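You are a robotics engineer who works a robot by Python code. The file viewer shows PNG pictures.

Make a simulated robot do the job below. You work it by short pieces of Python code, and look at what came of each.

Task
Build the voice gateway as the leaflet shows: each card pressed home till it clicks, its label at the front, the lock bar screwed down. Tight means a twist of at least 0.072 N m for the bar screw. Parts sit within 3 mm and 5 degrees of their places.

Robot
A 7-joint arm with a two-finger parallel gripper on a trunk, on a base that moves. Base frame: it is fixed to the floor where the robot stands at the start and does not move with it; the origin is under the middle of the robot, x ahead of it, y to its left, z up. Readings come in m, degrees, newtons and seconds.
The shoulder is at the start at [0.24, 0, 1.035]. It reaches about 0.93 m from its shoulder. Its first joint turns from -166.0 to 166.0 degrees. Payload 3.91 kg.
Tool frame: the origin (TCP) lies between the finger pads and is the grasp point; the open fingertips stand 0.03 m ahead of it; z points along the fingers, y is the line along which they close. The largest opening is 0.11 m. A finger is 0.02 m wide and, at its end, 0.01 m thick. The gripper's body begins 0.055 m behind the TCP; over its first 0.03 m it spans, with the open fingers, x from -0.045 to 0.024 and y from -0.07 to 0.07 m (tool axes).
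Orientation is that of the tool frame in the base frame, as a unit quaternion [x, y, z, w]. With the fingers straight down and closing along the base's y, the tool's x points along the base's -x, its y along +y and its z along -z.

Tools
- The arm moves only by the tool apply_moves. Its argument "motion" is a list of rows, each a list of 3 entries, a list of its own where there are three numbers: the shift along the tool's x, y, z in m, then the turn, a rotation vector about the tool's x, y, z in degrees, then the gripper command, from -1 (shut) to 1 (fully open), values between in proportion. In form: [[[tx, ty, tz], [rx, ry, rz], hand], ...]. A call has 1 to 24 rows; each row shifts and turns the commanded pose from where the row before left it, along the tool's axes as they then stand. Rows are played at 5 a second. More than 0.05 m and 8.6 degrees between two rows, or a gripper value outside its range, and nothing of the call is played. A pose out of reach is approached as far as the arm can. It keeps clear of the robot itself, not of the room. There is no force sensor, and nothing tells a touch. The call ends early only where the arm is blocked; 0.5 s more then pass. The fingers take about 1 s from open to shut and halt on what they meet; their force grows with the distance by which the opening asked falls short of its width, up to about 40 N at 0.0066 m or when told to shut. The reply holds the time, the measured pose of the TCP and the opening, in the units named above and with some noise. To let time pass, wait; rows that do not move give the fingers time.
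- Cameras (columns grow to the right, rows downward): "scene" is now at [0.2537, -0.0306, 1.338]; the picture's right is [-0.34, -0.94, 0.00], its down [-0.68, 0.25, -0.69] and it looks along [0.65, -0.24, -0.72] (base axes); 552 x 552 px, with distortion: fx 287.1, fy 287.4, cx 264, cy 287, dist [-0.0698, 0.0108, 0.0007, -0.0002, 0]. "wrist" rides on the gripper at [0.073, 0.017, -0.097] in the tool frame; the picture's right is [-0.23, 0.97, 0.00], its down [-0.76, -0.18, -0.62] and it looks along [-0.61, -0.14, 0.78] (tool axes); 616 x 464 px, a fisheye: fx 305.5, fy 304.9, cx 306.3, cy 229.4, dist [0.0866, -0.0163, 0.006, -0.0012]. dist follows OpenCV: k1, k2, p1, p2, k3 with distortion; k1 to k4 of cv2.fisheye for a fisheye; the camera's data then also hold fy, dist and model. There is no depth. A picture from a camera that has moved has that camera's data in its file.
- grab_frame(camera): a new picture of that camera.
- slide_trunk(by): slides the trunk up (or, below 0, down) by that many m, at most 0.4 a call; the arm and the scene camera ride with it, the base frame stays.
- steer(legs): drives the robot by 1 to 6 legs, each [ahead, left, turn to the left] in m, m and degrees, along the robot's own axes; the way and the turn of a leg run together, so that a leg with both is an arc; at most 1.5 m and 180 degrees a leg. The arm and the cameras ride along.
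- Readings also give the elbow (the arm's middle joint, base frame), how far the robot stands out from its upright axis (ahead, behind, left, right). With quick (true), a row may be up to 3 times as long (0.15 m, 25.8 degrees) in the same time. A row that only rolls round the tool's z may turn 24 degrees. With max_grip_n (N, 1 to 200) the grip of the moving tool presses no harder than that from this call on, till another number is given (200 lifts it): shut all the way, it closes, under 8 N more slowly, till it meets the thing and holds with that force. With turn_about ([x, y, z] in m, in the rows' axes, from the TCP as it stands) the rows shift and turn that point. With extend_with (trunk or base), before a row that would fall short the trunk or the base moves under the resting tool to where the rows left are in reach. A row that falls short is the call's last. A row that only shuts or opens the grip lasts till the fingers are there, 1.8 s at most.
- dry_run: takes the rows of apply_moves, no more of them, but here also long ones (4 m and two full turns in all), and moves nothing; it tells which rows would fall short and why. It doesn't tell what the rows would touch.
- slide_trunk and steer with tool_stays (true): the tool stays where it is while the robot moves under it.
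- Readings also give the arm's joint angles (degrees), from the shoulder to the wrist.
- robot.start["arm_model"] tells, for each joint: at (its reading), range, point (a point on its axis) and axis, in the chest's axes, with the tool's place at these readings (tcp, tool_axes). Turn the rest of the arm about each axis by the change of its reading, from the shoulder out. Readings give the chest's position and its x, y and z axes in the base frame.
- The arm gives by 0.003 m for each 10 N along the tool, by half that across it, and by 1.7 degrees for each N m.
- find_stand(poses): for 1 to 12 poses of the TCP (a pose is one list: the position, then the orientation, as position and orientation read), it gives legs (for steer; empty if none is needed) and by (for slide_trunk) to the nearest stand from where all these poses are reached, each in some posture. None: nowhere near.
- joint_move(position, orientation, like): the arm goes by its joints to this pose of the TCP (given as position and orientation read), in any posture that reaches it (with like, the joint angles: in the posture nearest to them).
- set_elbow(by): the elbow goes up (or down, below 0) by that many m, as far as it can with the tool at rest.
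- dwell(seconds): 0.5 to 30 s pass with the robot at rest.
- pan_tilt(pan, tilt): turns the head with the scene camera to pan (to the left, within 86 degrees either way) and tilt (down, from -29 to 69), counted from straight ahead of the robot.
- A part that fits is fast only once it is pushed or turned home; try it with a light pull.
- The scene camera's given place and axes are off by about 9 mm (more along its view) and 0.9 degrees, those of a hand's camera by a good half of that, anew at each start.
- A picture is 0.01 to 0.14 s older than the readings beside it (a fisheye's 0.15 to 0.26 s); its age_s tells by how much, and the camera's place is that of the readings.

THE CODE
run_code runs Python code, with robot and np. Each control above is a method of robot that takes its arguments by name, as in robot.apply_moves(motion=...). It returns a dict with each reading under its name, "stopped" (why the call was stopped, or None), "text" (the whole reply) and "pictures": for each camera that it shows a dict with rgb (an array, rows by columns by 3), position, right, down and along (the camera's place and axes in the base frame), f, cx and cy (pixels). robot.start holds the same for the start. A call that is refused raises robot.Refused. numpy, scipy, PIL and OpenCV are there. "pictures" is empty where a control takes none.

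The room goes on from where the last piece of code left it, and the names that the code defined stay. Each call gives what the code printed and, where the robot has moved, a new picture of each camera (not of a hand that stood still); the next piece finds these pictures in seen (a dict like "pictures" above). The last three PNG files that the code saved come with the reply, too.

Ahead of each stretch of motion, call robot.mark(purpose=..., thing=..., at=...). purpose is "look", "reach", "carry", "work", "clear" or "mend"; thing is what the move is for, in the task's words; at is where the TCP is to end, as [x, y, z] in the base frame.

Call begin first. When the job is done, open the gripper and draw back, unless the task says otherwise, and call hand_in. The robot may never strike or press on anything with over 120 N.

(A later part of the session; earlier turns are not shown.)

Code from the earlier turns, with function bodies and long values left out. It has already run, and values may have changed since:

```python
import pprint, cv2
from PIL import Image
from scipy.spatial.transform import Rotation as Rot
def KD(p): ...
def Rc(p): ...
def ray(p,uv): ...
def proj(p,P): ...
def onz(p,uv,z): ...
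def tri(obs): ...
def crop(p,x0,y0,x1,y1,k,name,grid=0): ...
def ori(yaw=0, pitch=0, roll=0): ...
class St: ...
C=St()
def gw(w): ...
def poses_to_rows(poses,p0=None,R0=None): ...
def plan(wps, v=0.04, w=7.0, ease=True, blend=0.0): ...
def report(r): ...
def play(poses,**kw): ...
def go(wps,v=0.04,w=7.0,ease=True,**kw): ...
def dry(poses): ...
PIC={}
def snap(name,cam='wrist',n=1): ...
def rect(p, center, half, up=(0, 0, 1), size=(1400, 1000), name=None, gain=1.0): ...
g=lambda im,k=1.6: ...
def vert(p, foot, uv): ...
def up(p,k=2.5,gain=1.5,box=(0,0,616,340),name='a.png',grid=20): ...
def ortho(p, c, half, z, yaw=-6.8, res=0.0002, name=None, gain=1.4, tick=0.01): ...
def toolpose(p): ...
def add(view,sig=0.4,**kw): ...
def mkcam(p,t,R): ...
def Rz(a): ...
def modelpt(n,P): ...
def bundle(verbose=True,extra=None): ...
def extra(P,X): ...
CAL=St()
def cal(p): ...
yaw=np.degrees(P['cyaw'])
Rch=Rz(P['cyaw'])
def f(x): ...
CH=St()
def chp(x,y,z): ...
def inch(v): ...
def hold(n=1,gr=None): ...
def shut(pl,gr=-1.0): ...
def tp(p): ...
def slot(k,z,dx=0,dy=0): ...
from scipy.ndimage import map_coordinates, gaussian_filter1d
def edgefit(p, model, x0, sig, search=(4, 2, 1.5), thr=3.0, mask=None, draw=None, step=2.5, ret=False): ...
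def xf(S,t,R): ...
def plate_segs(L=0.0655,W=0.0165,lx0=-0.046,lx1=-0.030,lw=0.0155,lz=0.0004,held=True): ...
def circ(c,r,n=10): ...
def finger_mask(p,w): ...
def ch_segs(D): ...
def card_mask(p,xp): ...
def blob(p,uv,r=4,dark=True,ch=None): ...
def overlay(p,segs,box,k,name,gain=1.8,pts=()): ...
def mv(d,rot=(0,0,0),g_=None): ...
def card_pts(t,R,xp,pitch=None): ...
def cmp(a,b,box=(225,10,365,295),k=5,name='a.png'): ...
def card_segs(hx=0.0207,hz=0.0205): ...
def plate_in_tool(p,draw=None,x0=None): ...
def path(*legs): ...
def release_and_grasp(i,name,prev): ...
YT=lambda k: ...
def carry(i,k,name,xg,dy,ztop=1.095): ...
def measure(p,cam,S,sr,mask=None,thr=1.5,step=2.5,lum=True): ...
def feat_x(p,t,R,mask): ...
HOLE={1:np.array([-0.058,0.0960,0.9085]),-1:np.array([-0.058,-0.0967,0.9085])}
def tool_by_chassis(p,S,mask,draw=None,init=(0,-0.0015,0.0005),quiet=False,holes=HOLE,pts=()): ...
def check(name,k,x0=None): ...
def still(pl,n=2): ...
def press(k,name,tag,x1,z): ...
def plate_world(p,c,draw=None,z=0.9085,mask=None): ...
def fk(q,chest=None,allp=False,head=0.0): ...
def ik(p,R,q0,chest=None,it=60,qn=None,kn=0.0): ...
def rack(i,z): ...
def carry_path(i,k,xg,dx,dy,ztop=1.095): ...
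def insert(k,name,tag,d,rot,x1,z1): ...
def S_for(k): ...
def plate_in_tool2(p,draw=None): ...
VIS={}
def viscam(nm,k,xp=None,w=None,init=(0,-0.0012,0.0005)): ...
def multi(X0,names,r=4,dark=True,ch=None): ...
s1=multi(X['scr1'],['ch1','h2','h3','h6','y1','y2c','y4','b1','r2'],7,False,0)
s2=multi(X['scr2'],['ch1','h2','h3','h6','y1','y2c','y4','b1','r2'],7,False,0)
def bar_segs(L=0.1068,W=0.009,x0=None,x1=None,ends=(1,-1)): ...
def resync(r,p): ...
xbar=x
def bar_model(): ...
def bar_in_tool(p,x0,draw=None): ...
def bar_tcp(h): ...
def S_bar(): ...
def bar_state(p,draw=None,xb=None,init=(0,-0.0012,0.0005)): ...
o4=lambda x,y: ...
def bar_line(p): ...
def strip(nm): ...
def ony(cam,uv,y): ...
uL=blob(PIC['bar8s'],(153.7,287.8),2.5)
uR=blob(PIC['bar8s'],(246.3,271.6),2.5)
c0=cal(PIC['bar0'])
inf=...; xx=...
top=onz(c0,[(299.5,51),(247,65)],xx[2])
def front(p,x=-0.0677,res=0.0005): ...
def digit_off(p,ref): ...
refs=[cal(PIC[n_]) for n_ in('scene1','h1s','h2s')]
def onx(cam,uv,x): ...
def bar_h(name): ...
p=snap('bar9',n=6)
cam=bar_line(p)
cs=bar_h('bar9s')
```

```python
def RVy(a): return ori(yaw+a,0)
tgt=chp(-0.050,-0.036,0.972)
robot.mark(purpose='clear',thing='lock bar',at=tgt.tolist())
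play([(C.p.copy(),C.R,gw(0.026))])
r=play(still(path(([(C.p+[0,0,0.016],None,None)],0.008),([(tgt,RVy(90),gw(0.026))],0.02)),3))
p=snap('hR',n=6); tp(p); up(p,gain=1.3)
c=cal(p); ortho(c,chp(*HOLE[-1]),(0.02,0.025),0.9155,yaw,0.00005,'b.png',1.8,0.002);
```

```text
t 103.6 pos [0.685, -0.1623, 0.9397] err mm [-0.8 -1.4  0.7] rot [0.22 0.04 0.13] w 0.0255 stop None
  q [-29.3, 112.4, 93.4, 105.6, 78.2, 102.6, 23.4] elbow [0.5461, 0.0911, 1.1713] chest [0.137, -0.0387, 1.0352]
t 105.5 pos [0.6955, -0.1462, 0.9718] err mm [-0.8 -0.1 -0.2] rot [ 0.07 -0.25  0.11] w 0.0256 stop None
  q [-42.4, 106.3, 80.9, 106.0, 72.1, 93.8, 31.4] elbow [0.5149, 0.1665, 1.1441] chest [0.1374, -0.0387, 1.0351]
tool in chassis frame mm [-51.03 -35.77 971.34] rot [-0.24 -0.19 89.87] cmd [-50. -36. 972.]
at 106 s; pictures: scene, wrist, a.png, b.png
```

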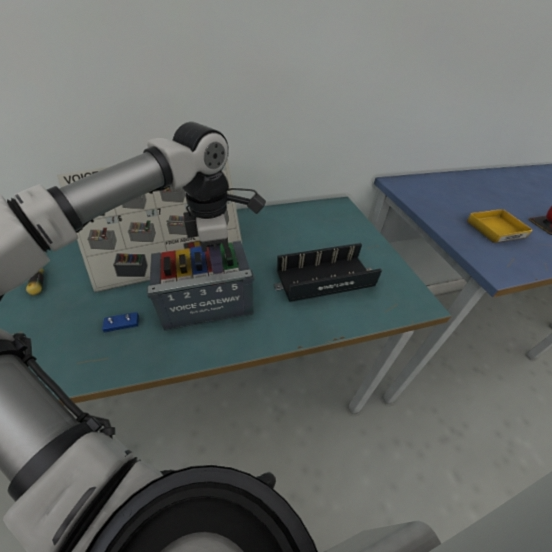

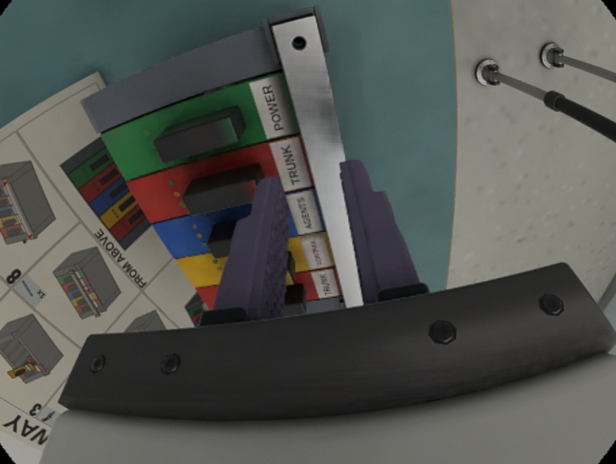

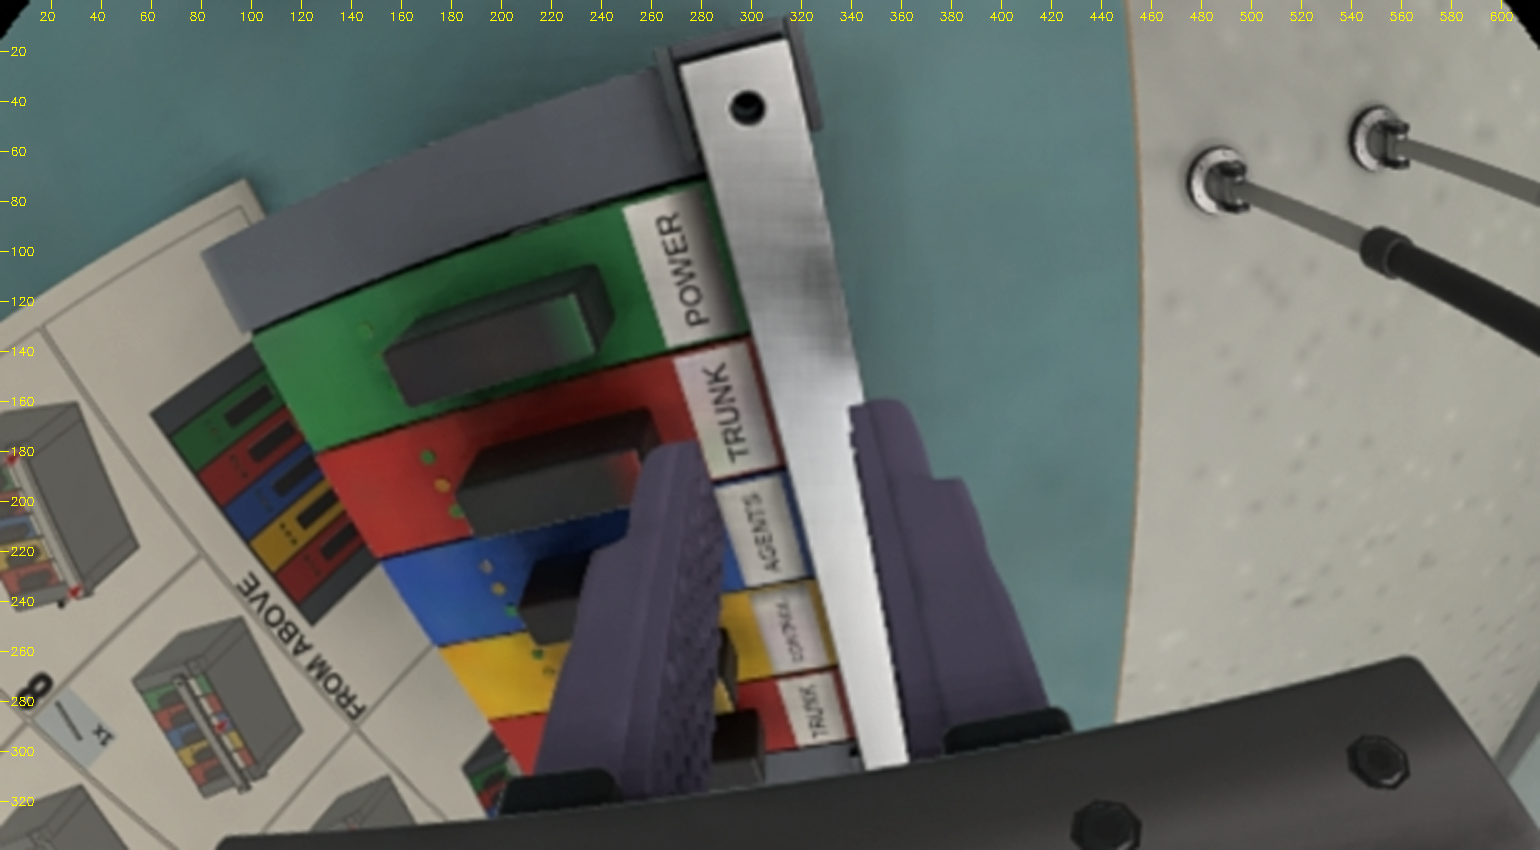

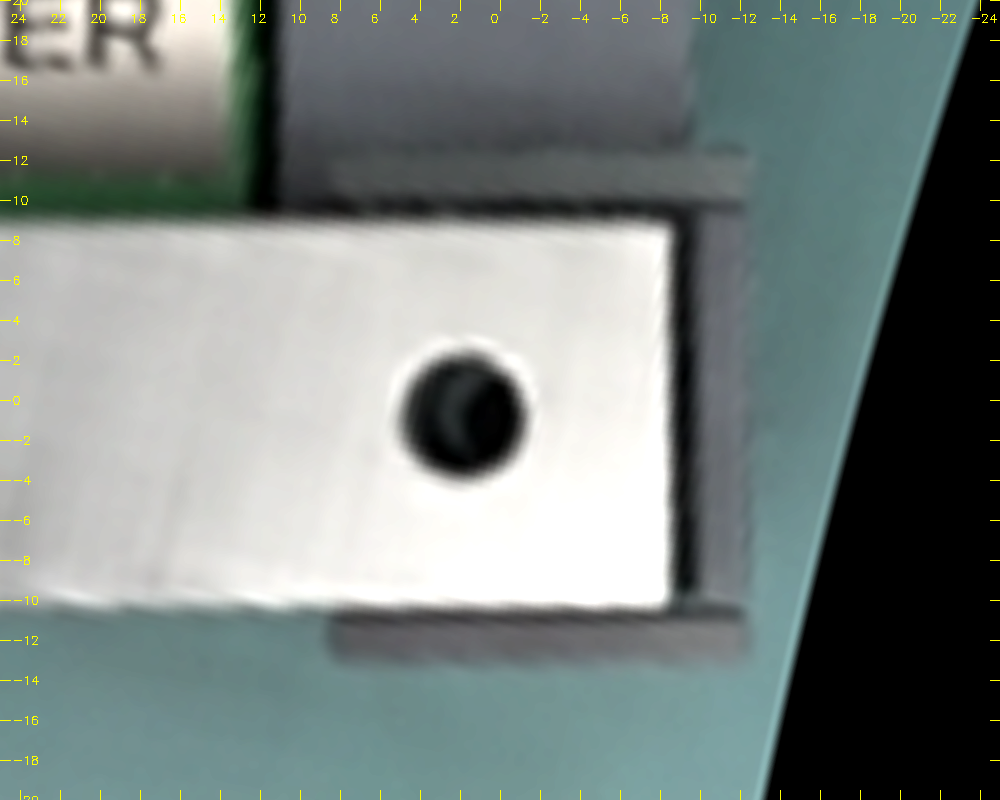

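```python
print(onz(c,[(487,72),(550,55)],0.0))
tgt=chp(-0.048,0.157,0.972)
robot.mark(purpose='reach',thing='first bar screw',at=(s1+[0,0,0.03]).tolist())
r=play(still(plan([(tgt,RVy(90),gw(0.026))],v=0.04),2))
p=snap('hL',n=6); tp(p); up(p,gain=1.3)
c=cal(p); ortho(c,chp(*HOLE[1]),(0.02,0.025),0.9155,yaw,0.00005,'b.png',1.8,0.002)
u=proj(c,s1).astype(int); crop(g(p['rgb'],1.5),u[0]-40,u[1]-25,u[0]+40,u[1]+55,12,'c.png',10);
```

```text
[[ 0.1197  0.1305  0.    ]
 [-0.1626  0.1177  0.    ]]
t 107.3 pos [0.7191, 0.0442, 0.9718] err mm [-2.2 -1.1 -0.2] rot [ 0.07 -0.25  0.11] w 0.0256 stop None
  q [-62.7, 102.8, 79.5, 101.9, 75.4, 97.2, 55.6] elbow [0.4274, 0.2567, 1.1225] chest [0.1374, -0.0388, 1.0351]
tool in chassis frame mm [-48.84 157.69 970.96] rot [-0.13 -0.24 89.98] cmd [-48. 157. 972.]
at 107 s; pictures: scene, wrist, a.png, b.png, c.png
```

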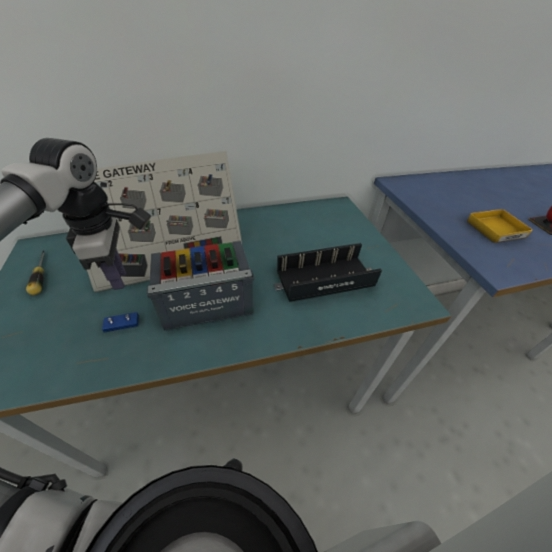

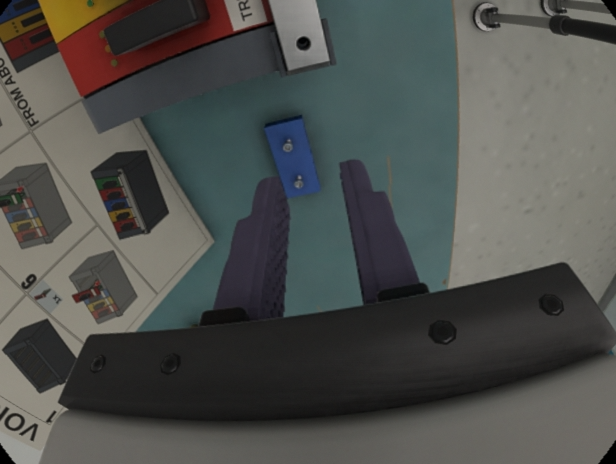

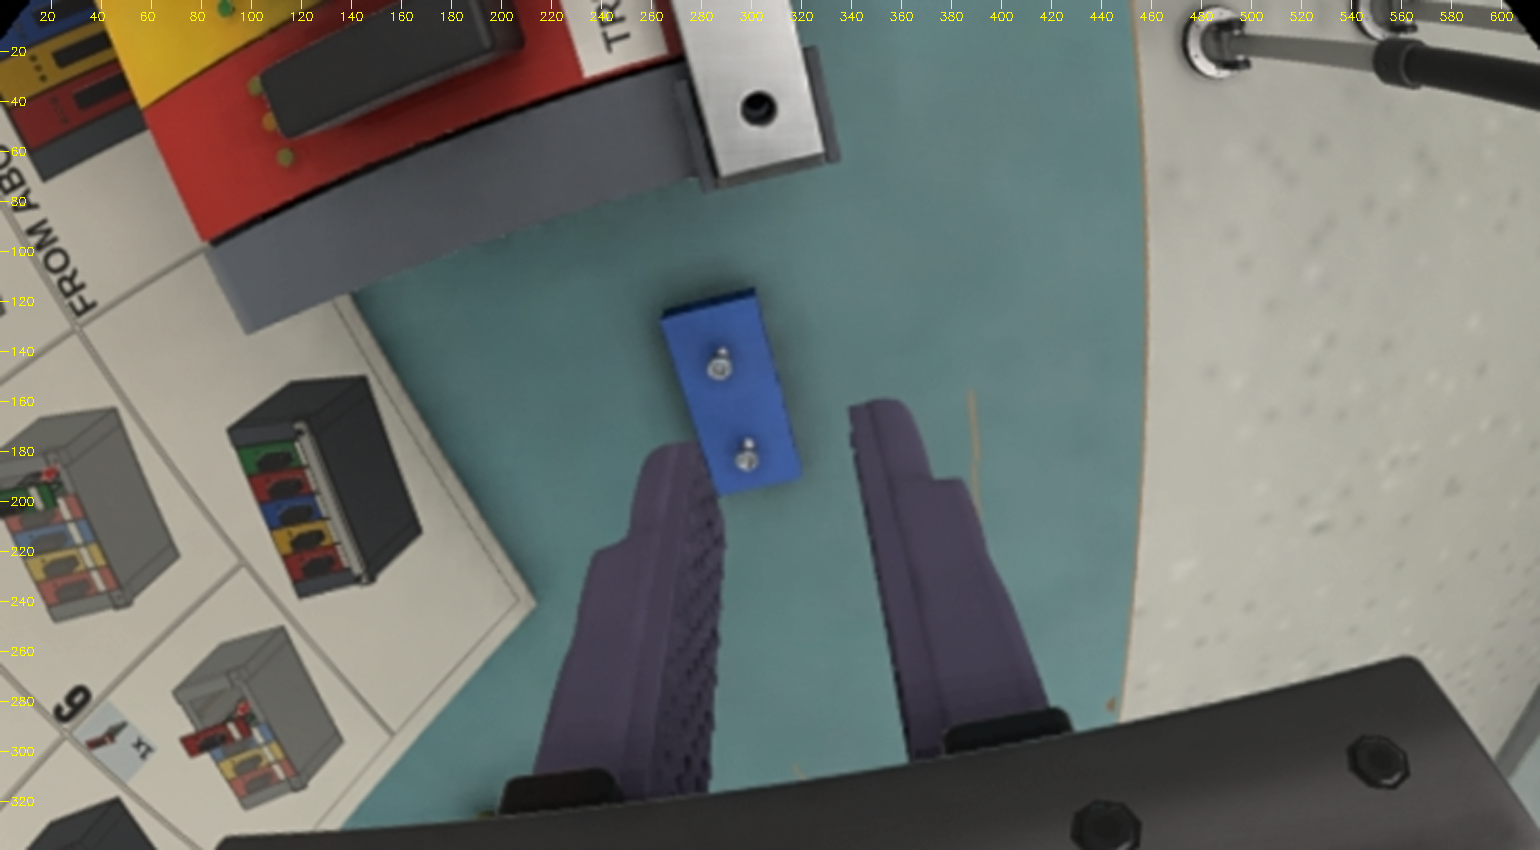

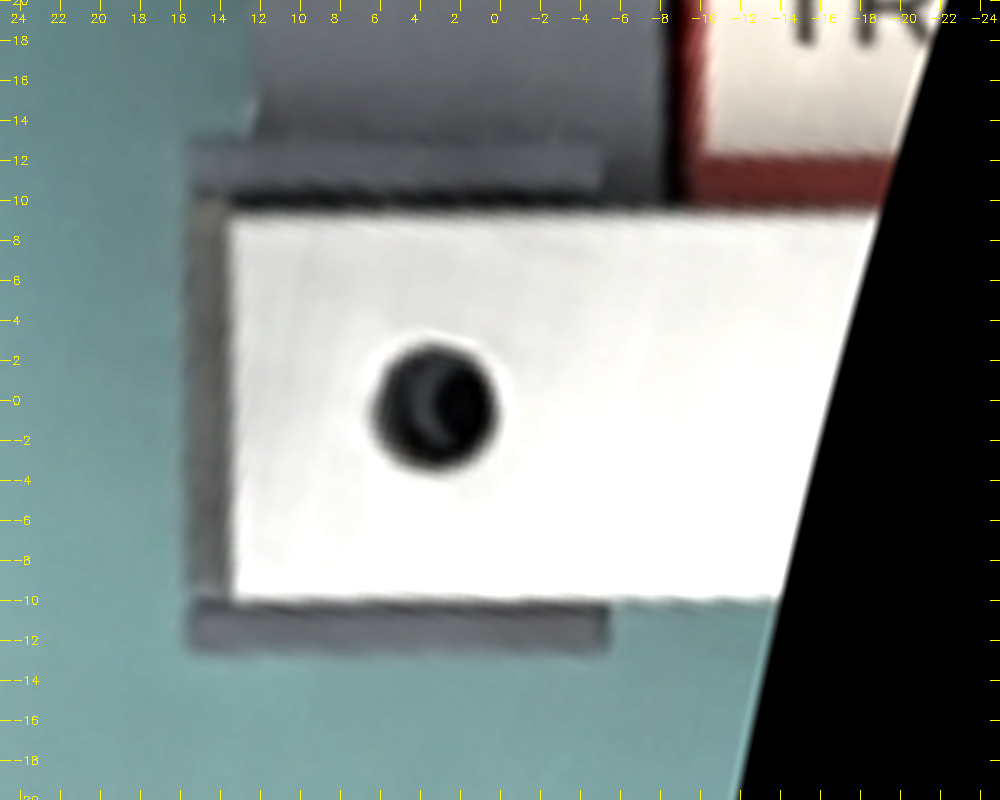

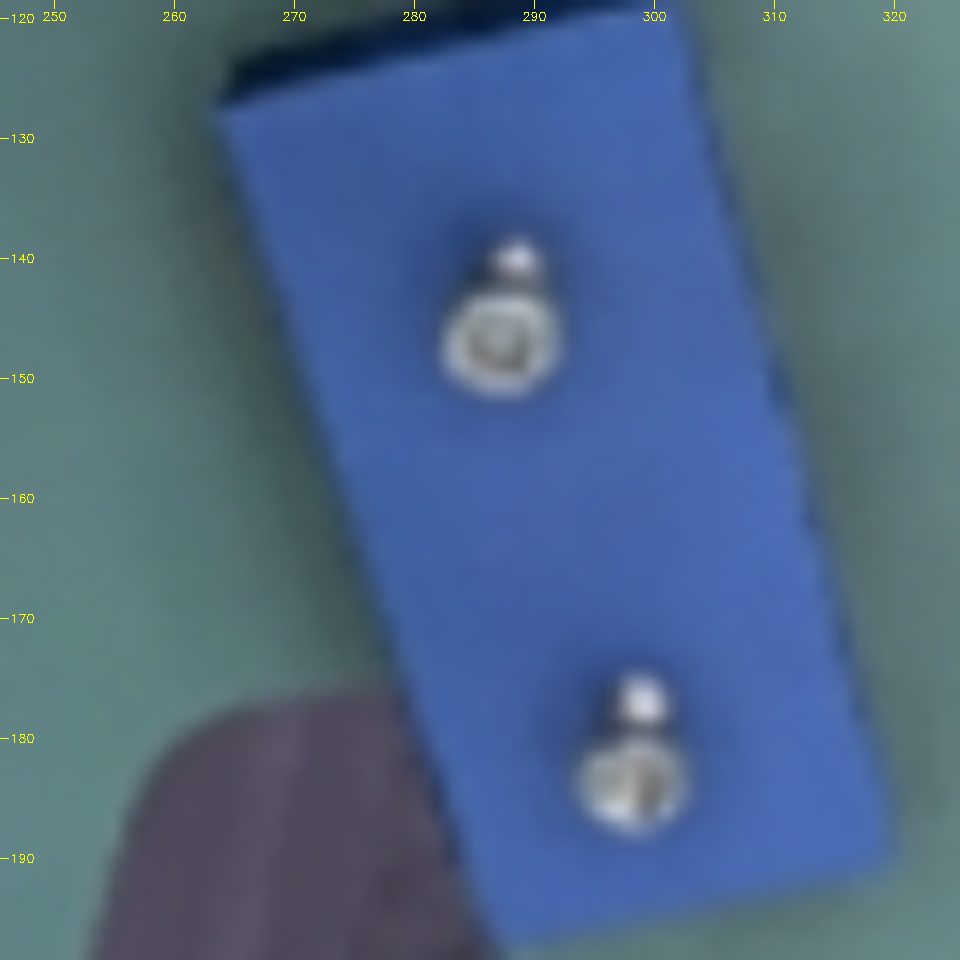

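```python
tgt=s1*[1,1,0]+Rch@[0,0.002,0]+[0,0,0.848]
pl=still(path(([(tgt+[0,0,0.055],RVy(180),gw(0.02))],0.03,True),([(tgt,RVy(180),gw(0.02))],0.018)),3); dry(pl)
r=play(pl); p=snap('s0',n=8); tp(p); up(p,gain=1.3)
c=cal(p); u=proj(c,s1).astype(int); crop(g(p['rgb'],1.3),u[0]-30,u[1]-35,u[0]+30,u[1]+25,16,'b.png',5)
u=proj(c,s2).astype(int); crop(g(p['rgb'],1.3),u[0]-30,u[1]-35,u[0]+30,u[1]+25,16,'c.png',5);
```

```text
every row is in reach
t 111.6 pos [0.7538, 0.076, 0.8479] err mm [ 0.3 -0.7 -0.1] rot [0.12 0.11 0.08] w 0.0205 stop None
  q [-61.0, 98.9, 95.9, 97.2, 81.8, 83.2, -28.4] elbow [0.4383, 0.2533, 1.089] chest [0.1378, -0.041, 1.0378]
tool in chassis frame mm [-20.07 190.75 845.95] rot [ -0.05   0.05 179.93] cmd [-19.73 191.97 848.  ]
at 112 s; pictures: scene, wrist, a.png, b.png, c.png
```

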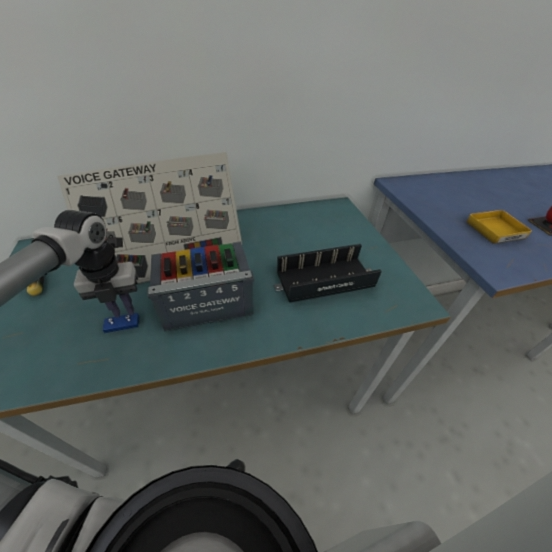

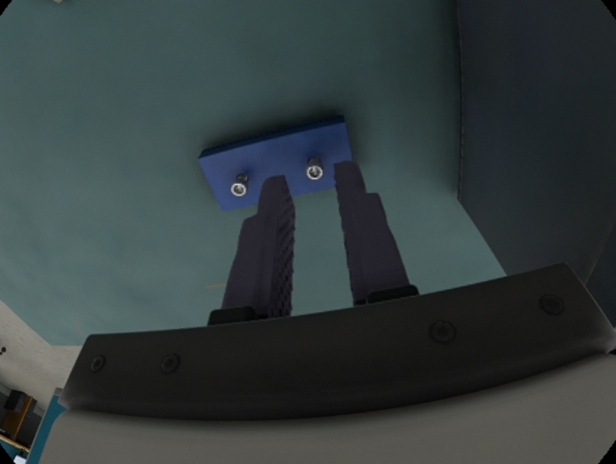

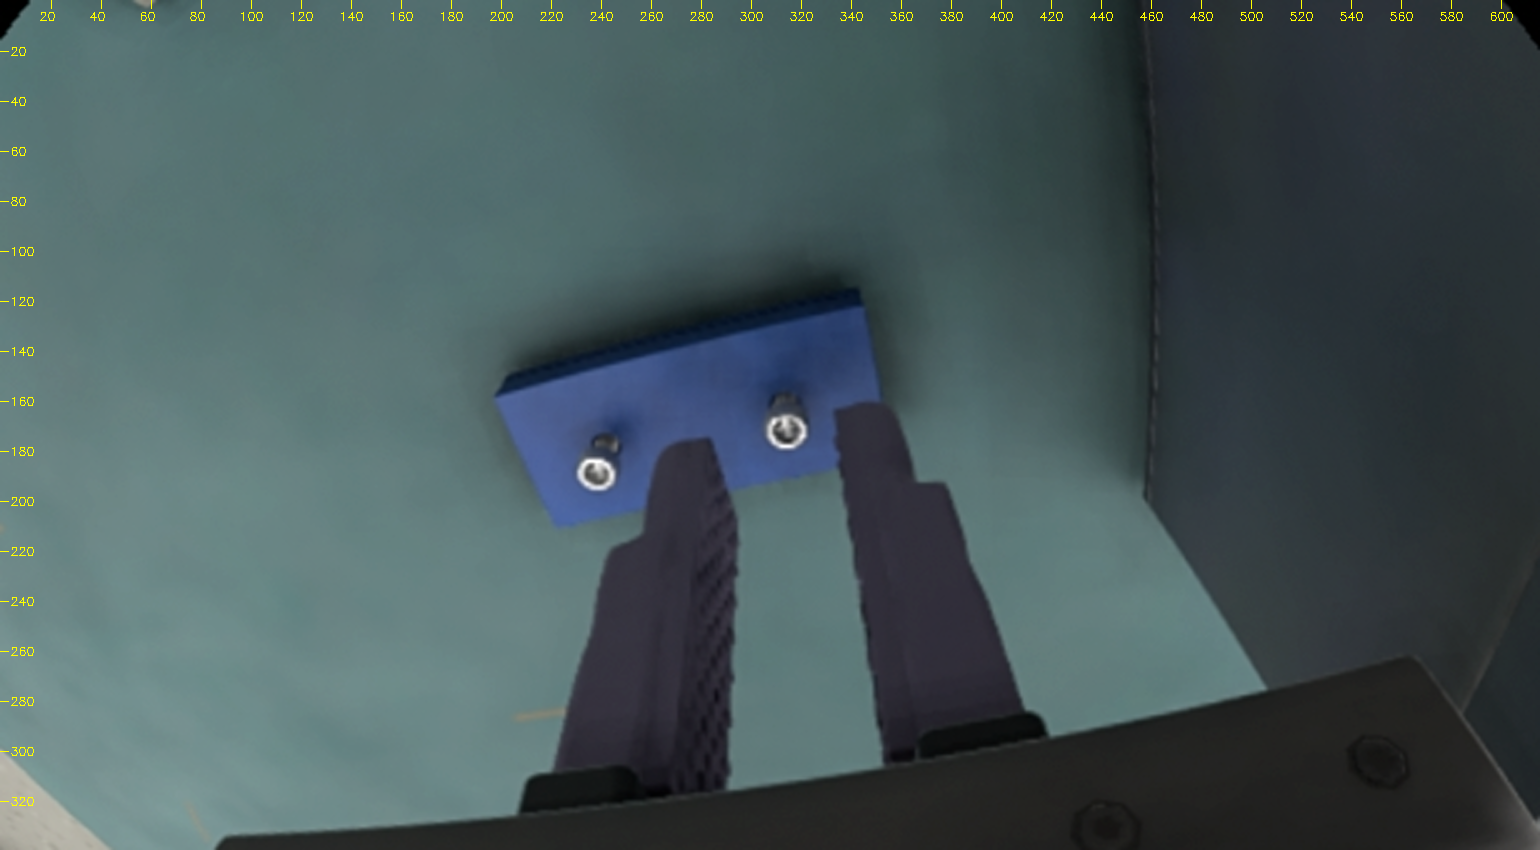

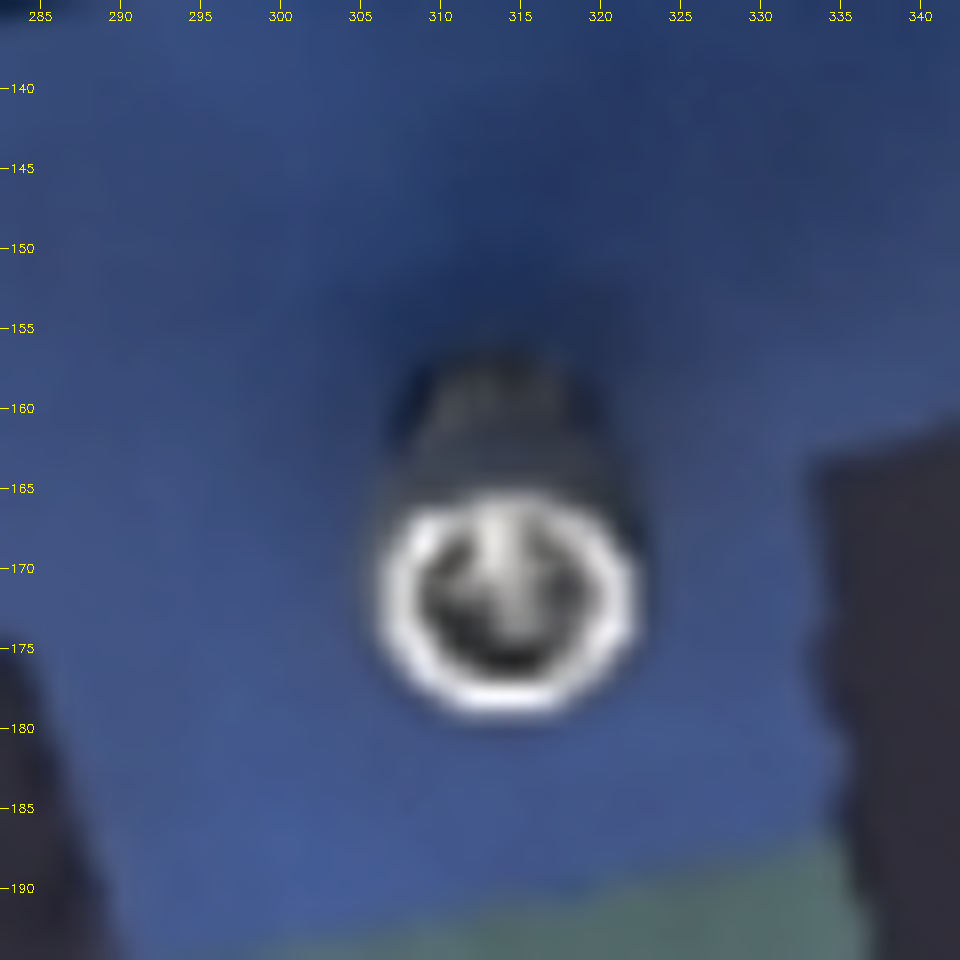

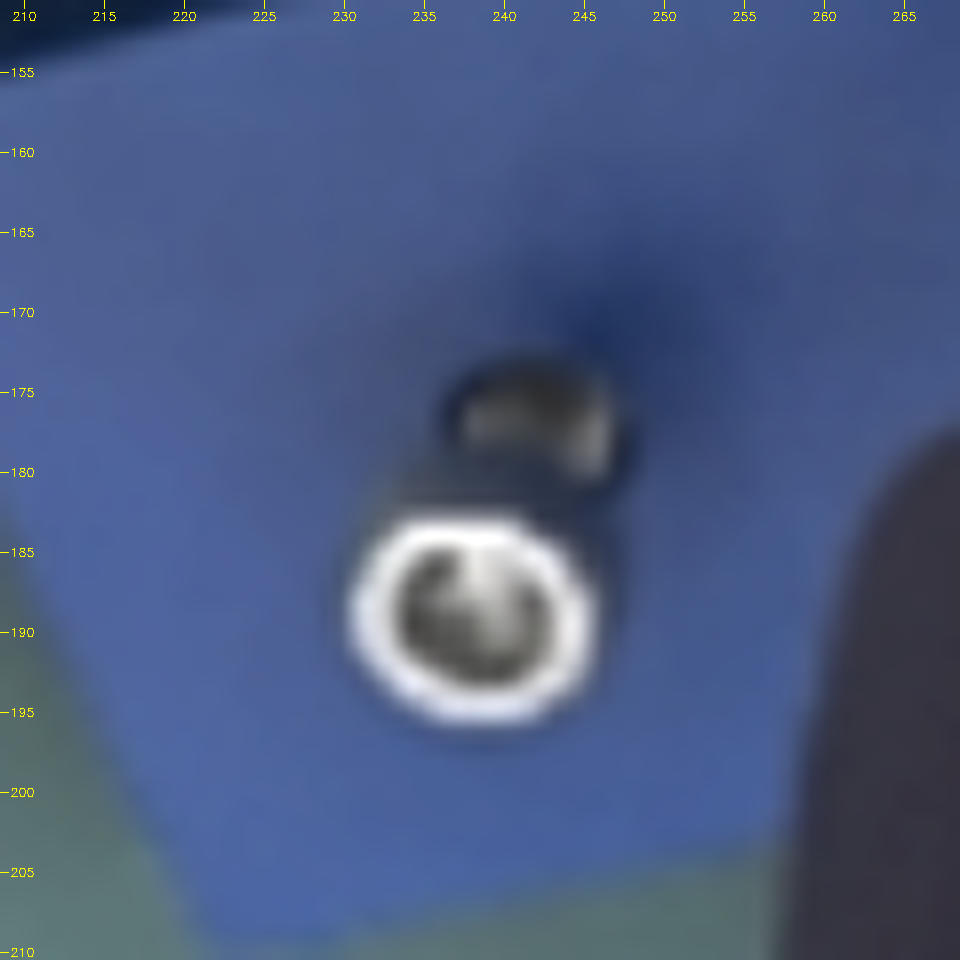

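```python
def ring(p,uv,r):
    # centre of the bright top of a screw head (red channel over the blue holder)
    im=p['rgb'][...,0].astype(float); uv=np.array(uv,float)
    for it in range(3):
        a=np.linspace(0,2*np.pi,36,endpoint=False); d=np.arange(r*0.55,r*1.6,0.05); Q=uv+d[None,:,None]*np.c_[np.cos(a),np.sin(a)][:,None]
        pr=map_coordinates(im,[Q[...,1],Q[...,0]],order=3); k=gaussian_filter1d(pr,6,axis=1,order=1,mode='nearest').argmin(1)
        E=Q[np.arange(36),k]; el=cv2.fitEllipse(E.astype(np.float32)); uv=np.array(el[0])
    return uv,el[1]
c=cal(PIC['s0']); t,R=c['tool']
u1,e1=ring(c,(314.2,172.2),7.5);u2,e2=ring(c,(238,189.3),7.2); print(u1,e1,u2,e2)
OB1=[];OB2=[]
for nm in('ch1','h2','h3','h6','y1','y2c','y4','b1','r2'):
    q=VIS[nm]; rr=0.004*305/np.linalg.norm(q['position']-s1)
    for S_,O in((s1,OB1),(s2,OB2)):
        try:
            uu,ee=ring(q,proj(q,S_+[0,0,0.002]),rr); O.append((q,uu))
        except Exception as ex: print(nm,ex)
h1,e=tri(OB1);print(inch(h1)*1e3,[a.tolist() for a in e]); h2,e=tri(OB2);print(inch(h2)*1e3,[a.tolist() for a in e],np.linalg.norm(h1-h2))
for z in(0.800,0.802,0.804):
    a,b=onz(c,[u1,u2],z); print(z,np.linalg.norm(a-b).round(5),inch(a)*1e3,inch(b)*1e3,'in tool',R.inv().apply(a-t)*1e3)
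cl=cal(PIC['hL']); print([inch(tri([(c,uu),(cl,ring(cl,vv,4.5)[0])])[0])*1e3 for uu,vv in((u1,(287.3,147)),(u2,(298.3,184)))])
hc=[(198,158),(344.5,122.5),(221,210.3)]; print([ (inch(v)*1e3).round(1).tolist() for v in onz(c,hc,0.790)], vert(c,onz(c,hc[1],0.79),(343.3,115))[2])
```

```text
[314.1908 172.17  ] (13.590594291687012, 15.638041496276855) [238.025  189.2778] (12.500609397888184, 15.10349178314209)
[-19.9227 189.3824 803.2381] [[-0.3, -0.1], [-0.1, -0.3], [-0.2, -0.4], [-0.5, -0.3], [0.1, 0.1], [0.4, 0.1], [-0.1, 0.6], [0.3, -0.1], [0.0, 0.4]]
[-20.0618 229.2254 803.5432] [[-0.3, -0.3], [-0.2, -0.4], [-0.2, -0.3], [-0.5, -0.3], [0.3, 0.4], [0.5, 0.3], [-0.1, 0.4], [0.3, -0.1], [0.0, 0.3]] 0.03984441461449694
0.8 0.0408 [-21.422  189.8877 800.    ] [-21.4385 230.6828 800.    ] in tool [-1.3824  0.8453 45.9475]
0.802 0.0402 [-20.3895 189.7038 802.    ] [-20.4057 229.9005 802.    ] in tool [-0.3485  1.029  43.9482]
0.804 0.0396 [-19.357  189.5199 804.    ] [-19.373  229.1183 804.    ] in tool [ 0.6854  1.2126 41.9489]
[array([-19.7324, 190.3269, 804.2389]), array([-19.9953, 230.2196, 803.5467])]
[[-2.4, 249.0, 790.0], [-2.9, 170.1, 790.0], [-37.6, 249.9, 790.0]] 0.7783316165151452
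at 112 s; pictures: none, as the robot has not moved
```

```python
tg=mv((0.3,-1.15,-17.4))
robot.mark(purpose='reach',thing='first bar screw',at=tg[0].tolist())
r=play(still(path(([mv((0.3,-1.15,-10),g_=gw(0.017))],0.006),([(tg[0],tg[1],gw(0.016))],0.004)),2))
p=snap('s1',n=8); tp(p); c=cal(p); t,R=c['tool']
ct=mkcam(p,CAL.tm,CAL.rm); u=proj(ct,[0,0,0.0254]); u1,e1=ring(p,u,8.5); u2,e2=ring(p,proj(ct,[0,-0.0398,0.0254]),8.2)
def in_tool(uv,z): return onz(ct,uv,z)*1e3
for z in(0.024,0.025,0.026): print(z,in_tool(u1,z),in_tool(u2,z),np.linalg.norm(in_tool(u1,z)-in_tool(u2,z)))
crop(g(p['rgb'],1.6),200,140,370,240,9,'a.png',10);
```

```text
t 112.9 pos [0.7512, 0.0758, 0.8308] err mm [-2.5  0.3  0.2] rot [0.12 0.11 0.08] w 0.0135 stop None
  q [-60.8, 97.7, 97.4, 97.4, 83.2, 81.9, -28.7] elbow [0.4408, 0.2532, 1.082] chest [0.1377, -0.041, 1.0378]
tool in chassis frame mm [-20.4  190.41 830.13] rot [  0.13  -0.09 179.91] cmd [-19.43 190.82 830.6 ]
0.024 [ 1.6954  0.1322 24.    ] [  1.7168 -39.1383  24.    ] 39.27057427296341
0.025 [ 1.106   0.0165 25.    ] [  1.1276 -39.5974  25.    ] 39.613962323204206
0.026 [ 0.5165 -0.0992 26.    ] [  0.5383 -40.0565  26.    ] 39.95735037344501
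at 113 s; pictures: scene, wrist, a.png
```

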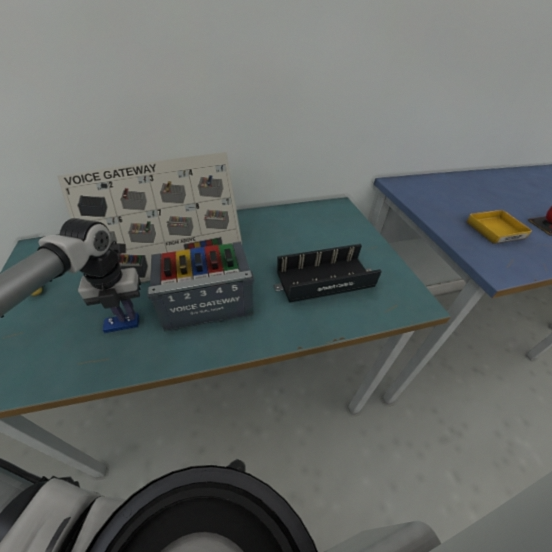

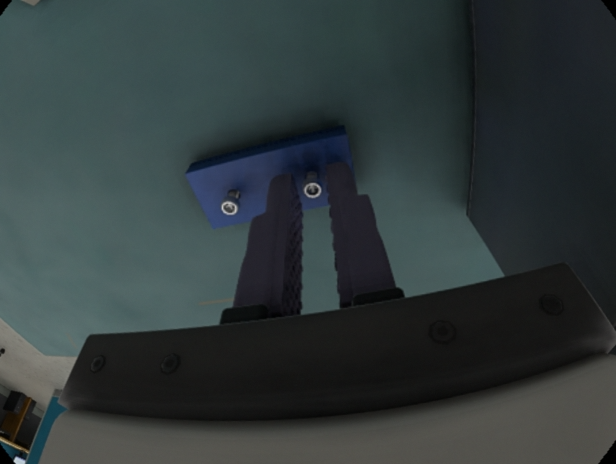

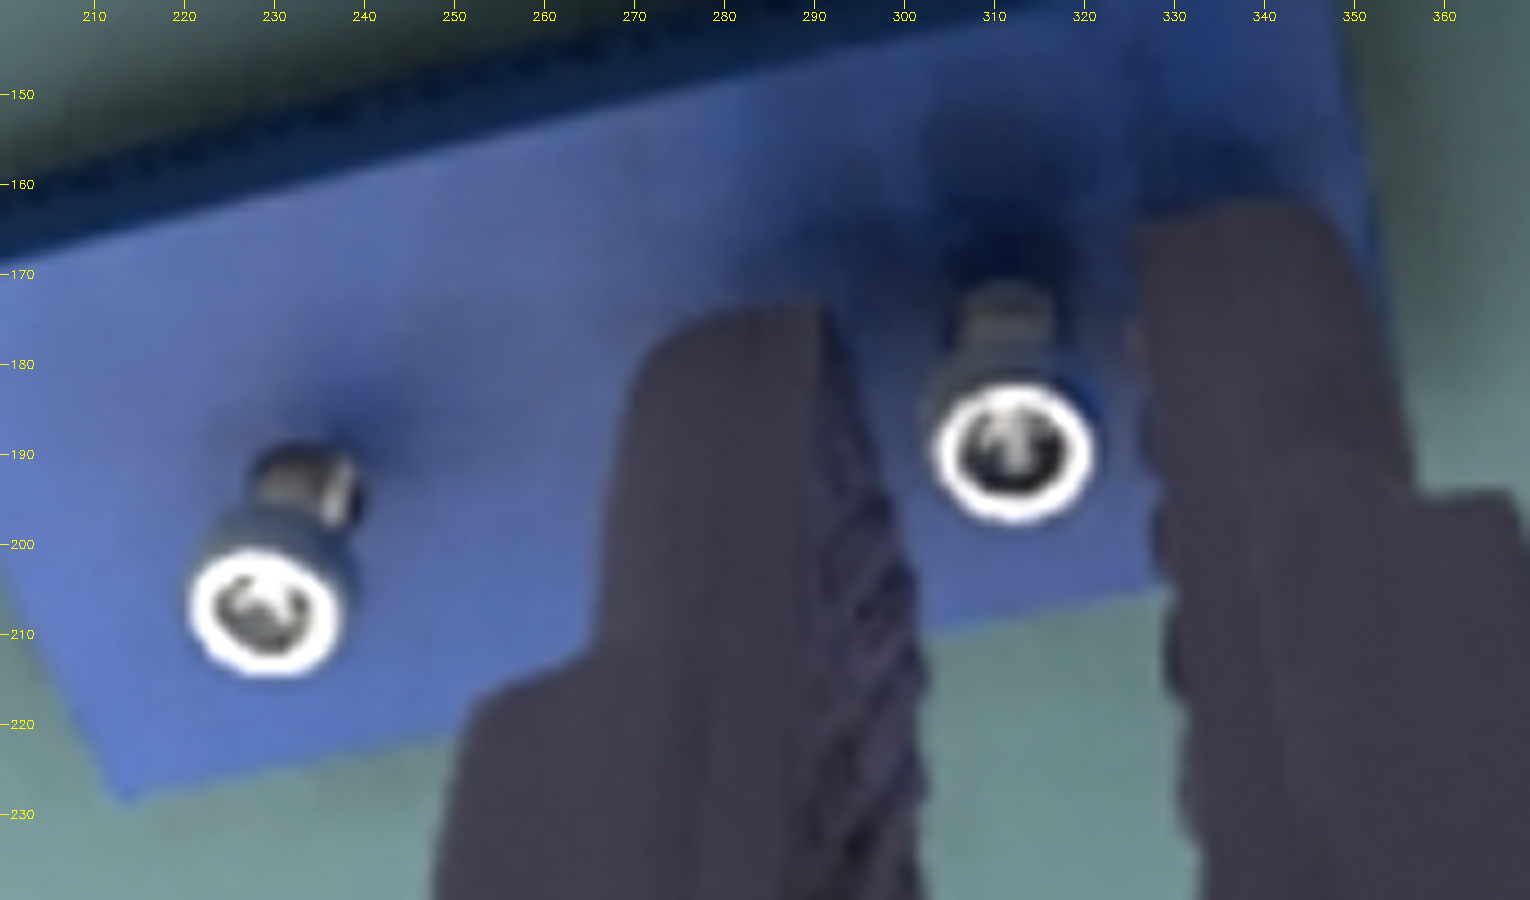

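```python
r=play(shut(plan([mv((0.7,0,0))],v=0.002)),max_grip_n=20)
p=snap('s2',n=8); ct=mkcam(p,CAL.tm,CAL.rm)
robot.mark(purpose='carry',thing='first bar screw',at=mv((0,0,25))[0].tolist())
r=play(still(plan([mv((0,0,25))],v=0.009),2))
p3=snap('s3',n=8); tp(p3)
Image.fromarray(np.hstack([crop(g(q['rgb'],1.8),280,150,345,215,12,'a.png',10) for q in(p,p3)])).save('a.png')
q=snap('s3s','scene',n=8); crop(g(q['rgb'],1.8),95,280,150,335,16,'b.png',10);
```

```text
t 113.8 pos [0.7535, 0.0747, 0.8298] err mm [-0.9 -0.7 -0.8] rot [0.12 0.11 0.08] w 0.0085 stop None
  q [-60.7, 97.7, 97.4, 97.2, 83.1, 81.9, -28.7] elbow [0.444, 0.2545, 1.0828] chest [0.1378, -0.041, 1.0378]
t 115.1 pos [0.7523, 0.0758, 0.8562] err mm [-2.1  0.4  0.6] rot [0.12 0.11 0.08] w 0.0084 stop None
  q [-60.9, 99.5, 95.4, 97.0, 81.0, 83.7, -28.3] elbow [0.442, 0.2512, 1.0956] chest [0.1378, -0.041, 1.0378]
tool in chassis frame mm [-18.95 192.08 853.89] rot [  0.13   0.11 179.98] cmd [-18.73 190.82 855.6 ]
at 115 s; pictures: scene, wrist, a.png, b.png
```

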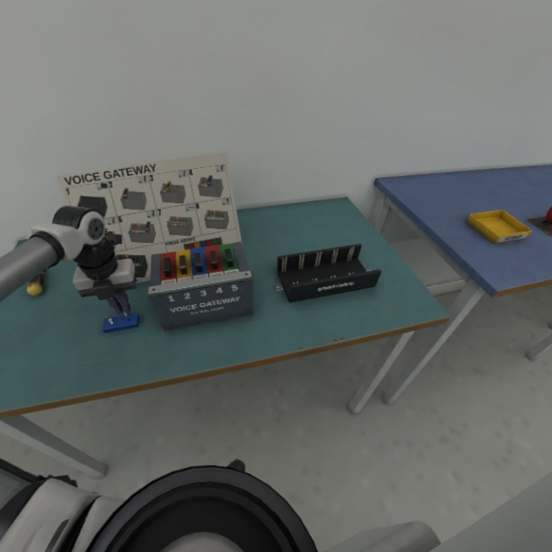

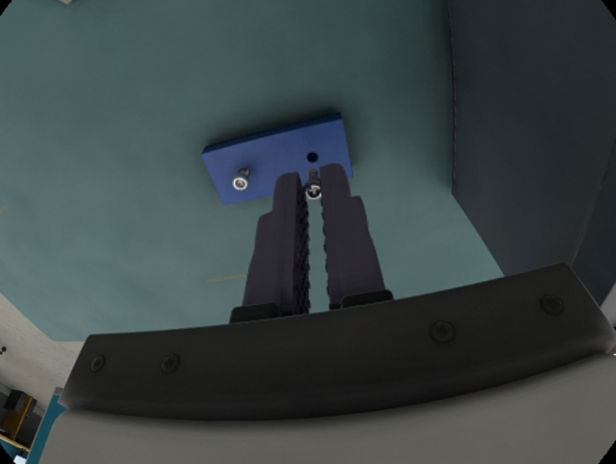

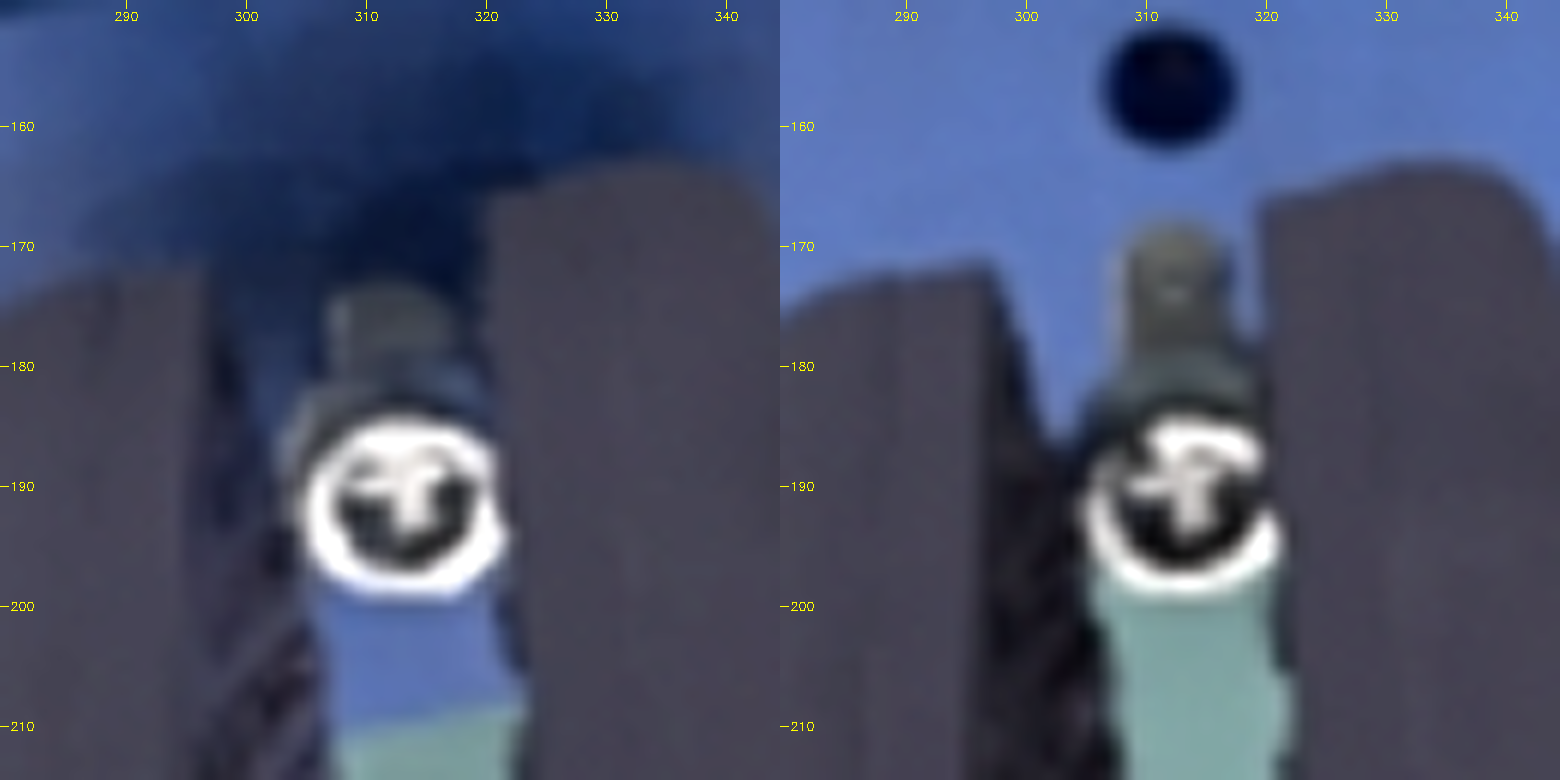

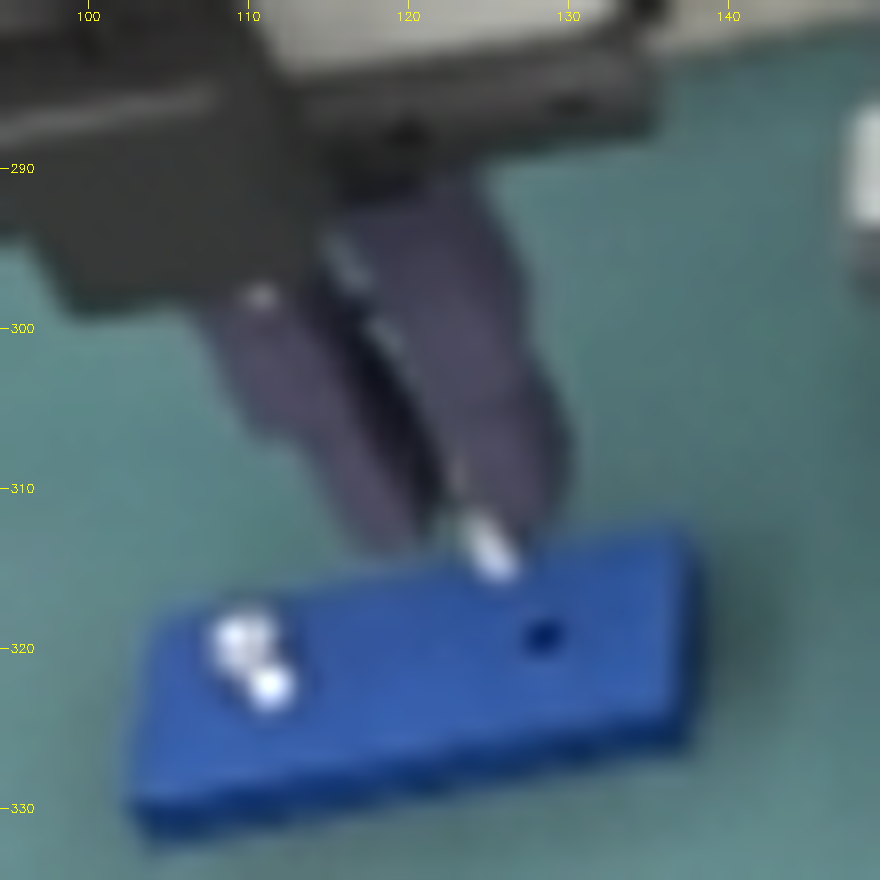

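```python
def ray_x(uv,x):
    d=ray(ct,uv); o=ct['position']; return (o+d*(x-o[0])/d[0])*1e3
print('head',in_tool((313,191.5),0.0256),'tip',[ray_x((312.3,167.7),x) for x in(0.002,0.0026)],'holder hole',ray_x((312,157),0.0002),'shank meets holder',ray_x((312,172.7),0.0026))
ZTIP=0.045
def hole(sg,z): return chp(HOLE[sg][0],HOLE[sg][1]+0.0003,z)
tgt=hole(1,0.9155+0.005+ZTIP+0.0008)+Rch@[0.0003,0.002,0]
pl=still(path(([(C.p+[0,0,0.025],RVy(186),-1)],0.025),([(chp(-0.03,0.165,0.955),RVy(235),-1),(chp(-0.05,0.118,0.980),RVy(272),-1),(tgt+[0,0,0.008],RVy(295),-1)],0.035),([(tgt,RVy(295),-1)],0.008)),3); print(len(pl)); d=dry(pl)
```

```text
head [-0.1483  0.0789 25.6   ] tip [array([ 2.    ,  0.624 , 44.4988]), array([ 2.6   ,  0.7379, 43.2931])] holder hole [ 0.2     0.37   60.8735] shank meets holder [ 2.6     0.4918 38.1794]
21
every row is in reach
at 115 s; pictures: scene, wrist
```

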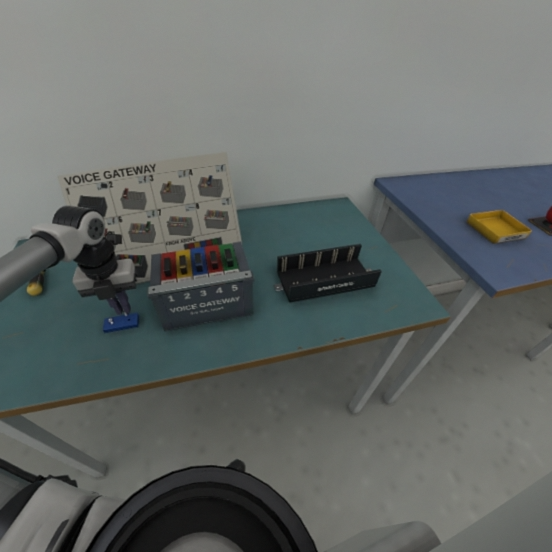

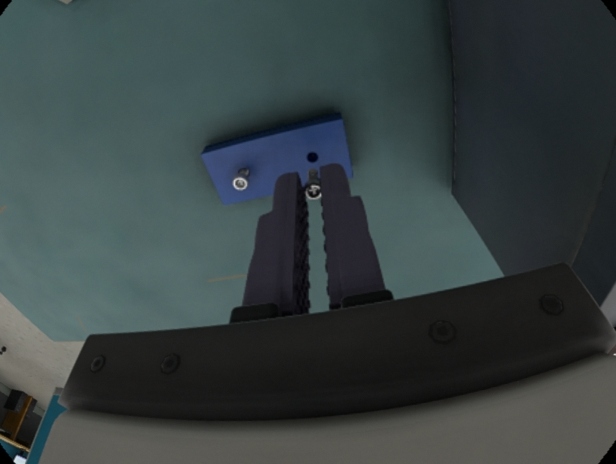

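```python
robot.mark(purpose='carry',thing='first bar screw',at=tgt.tolist())
r=play(pl); print(r["joints allow a turn about the tool's z of"]); p=snap('s4',n=8); tp(p); up(p,gain=1.3)
crop(g(p['rgb'],1.5),275,135,350,215,13,'b.png',5)
q=snap('s4s','scene',n=8); crop(g(q['rgb'],1.8),130,255,185,305,16,'c.png',10);
```

```text
t 119.4 pos [0.7049, -0.0126, 0.9649] err mm [ 0.3 -0.8 -1.4] rot [-0.   -0.   -0.18] w 0.0084 stop None
  q [-59.7, 110.3, 85.0, 106.8, 69.1, 88.8, -155.7] elbow [0.4405, 0.2338, 1.1651] chest [0.1379, -0.0405, 1.0376]
[330.0, -20.0]
tool in chassis frame mm [-58.05  98.87 964.76] rot [  0.09   0.07 -65.1 ] cmd [-57.7  98.3 966.3]
at 119 s; pictures: scene, wrist, a.png, b.png, c.png
```

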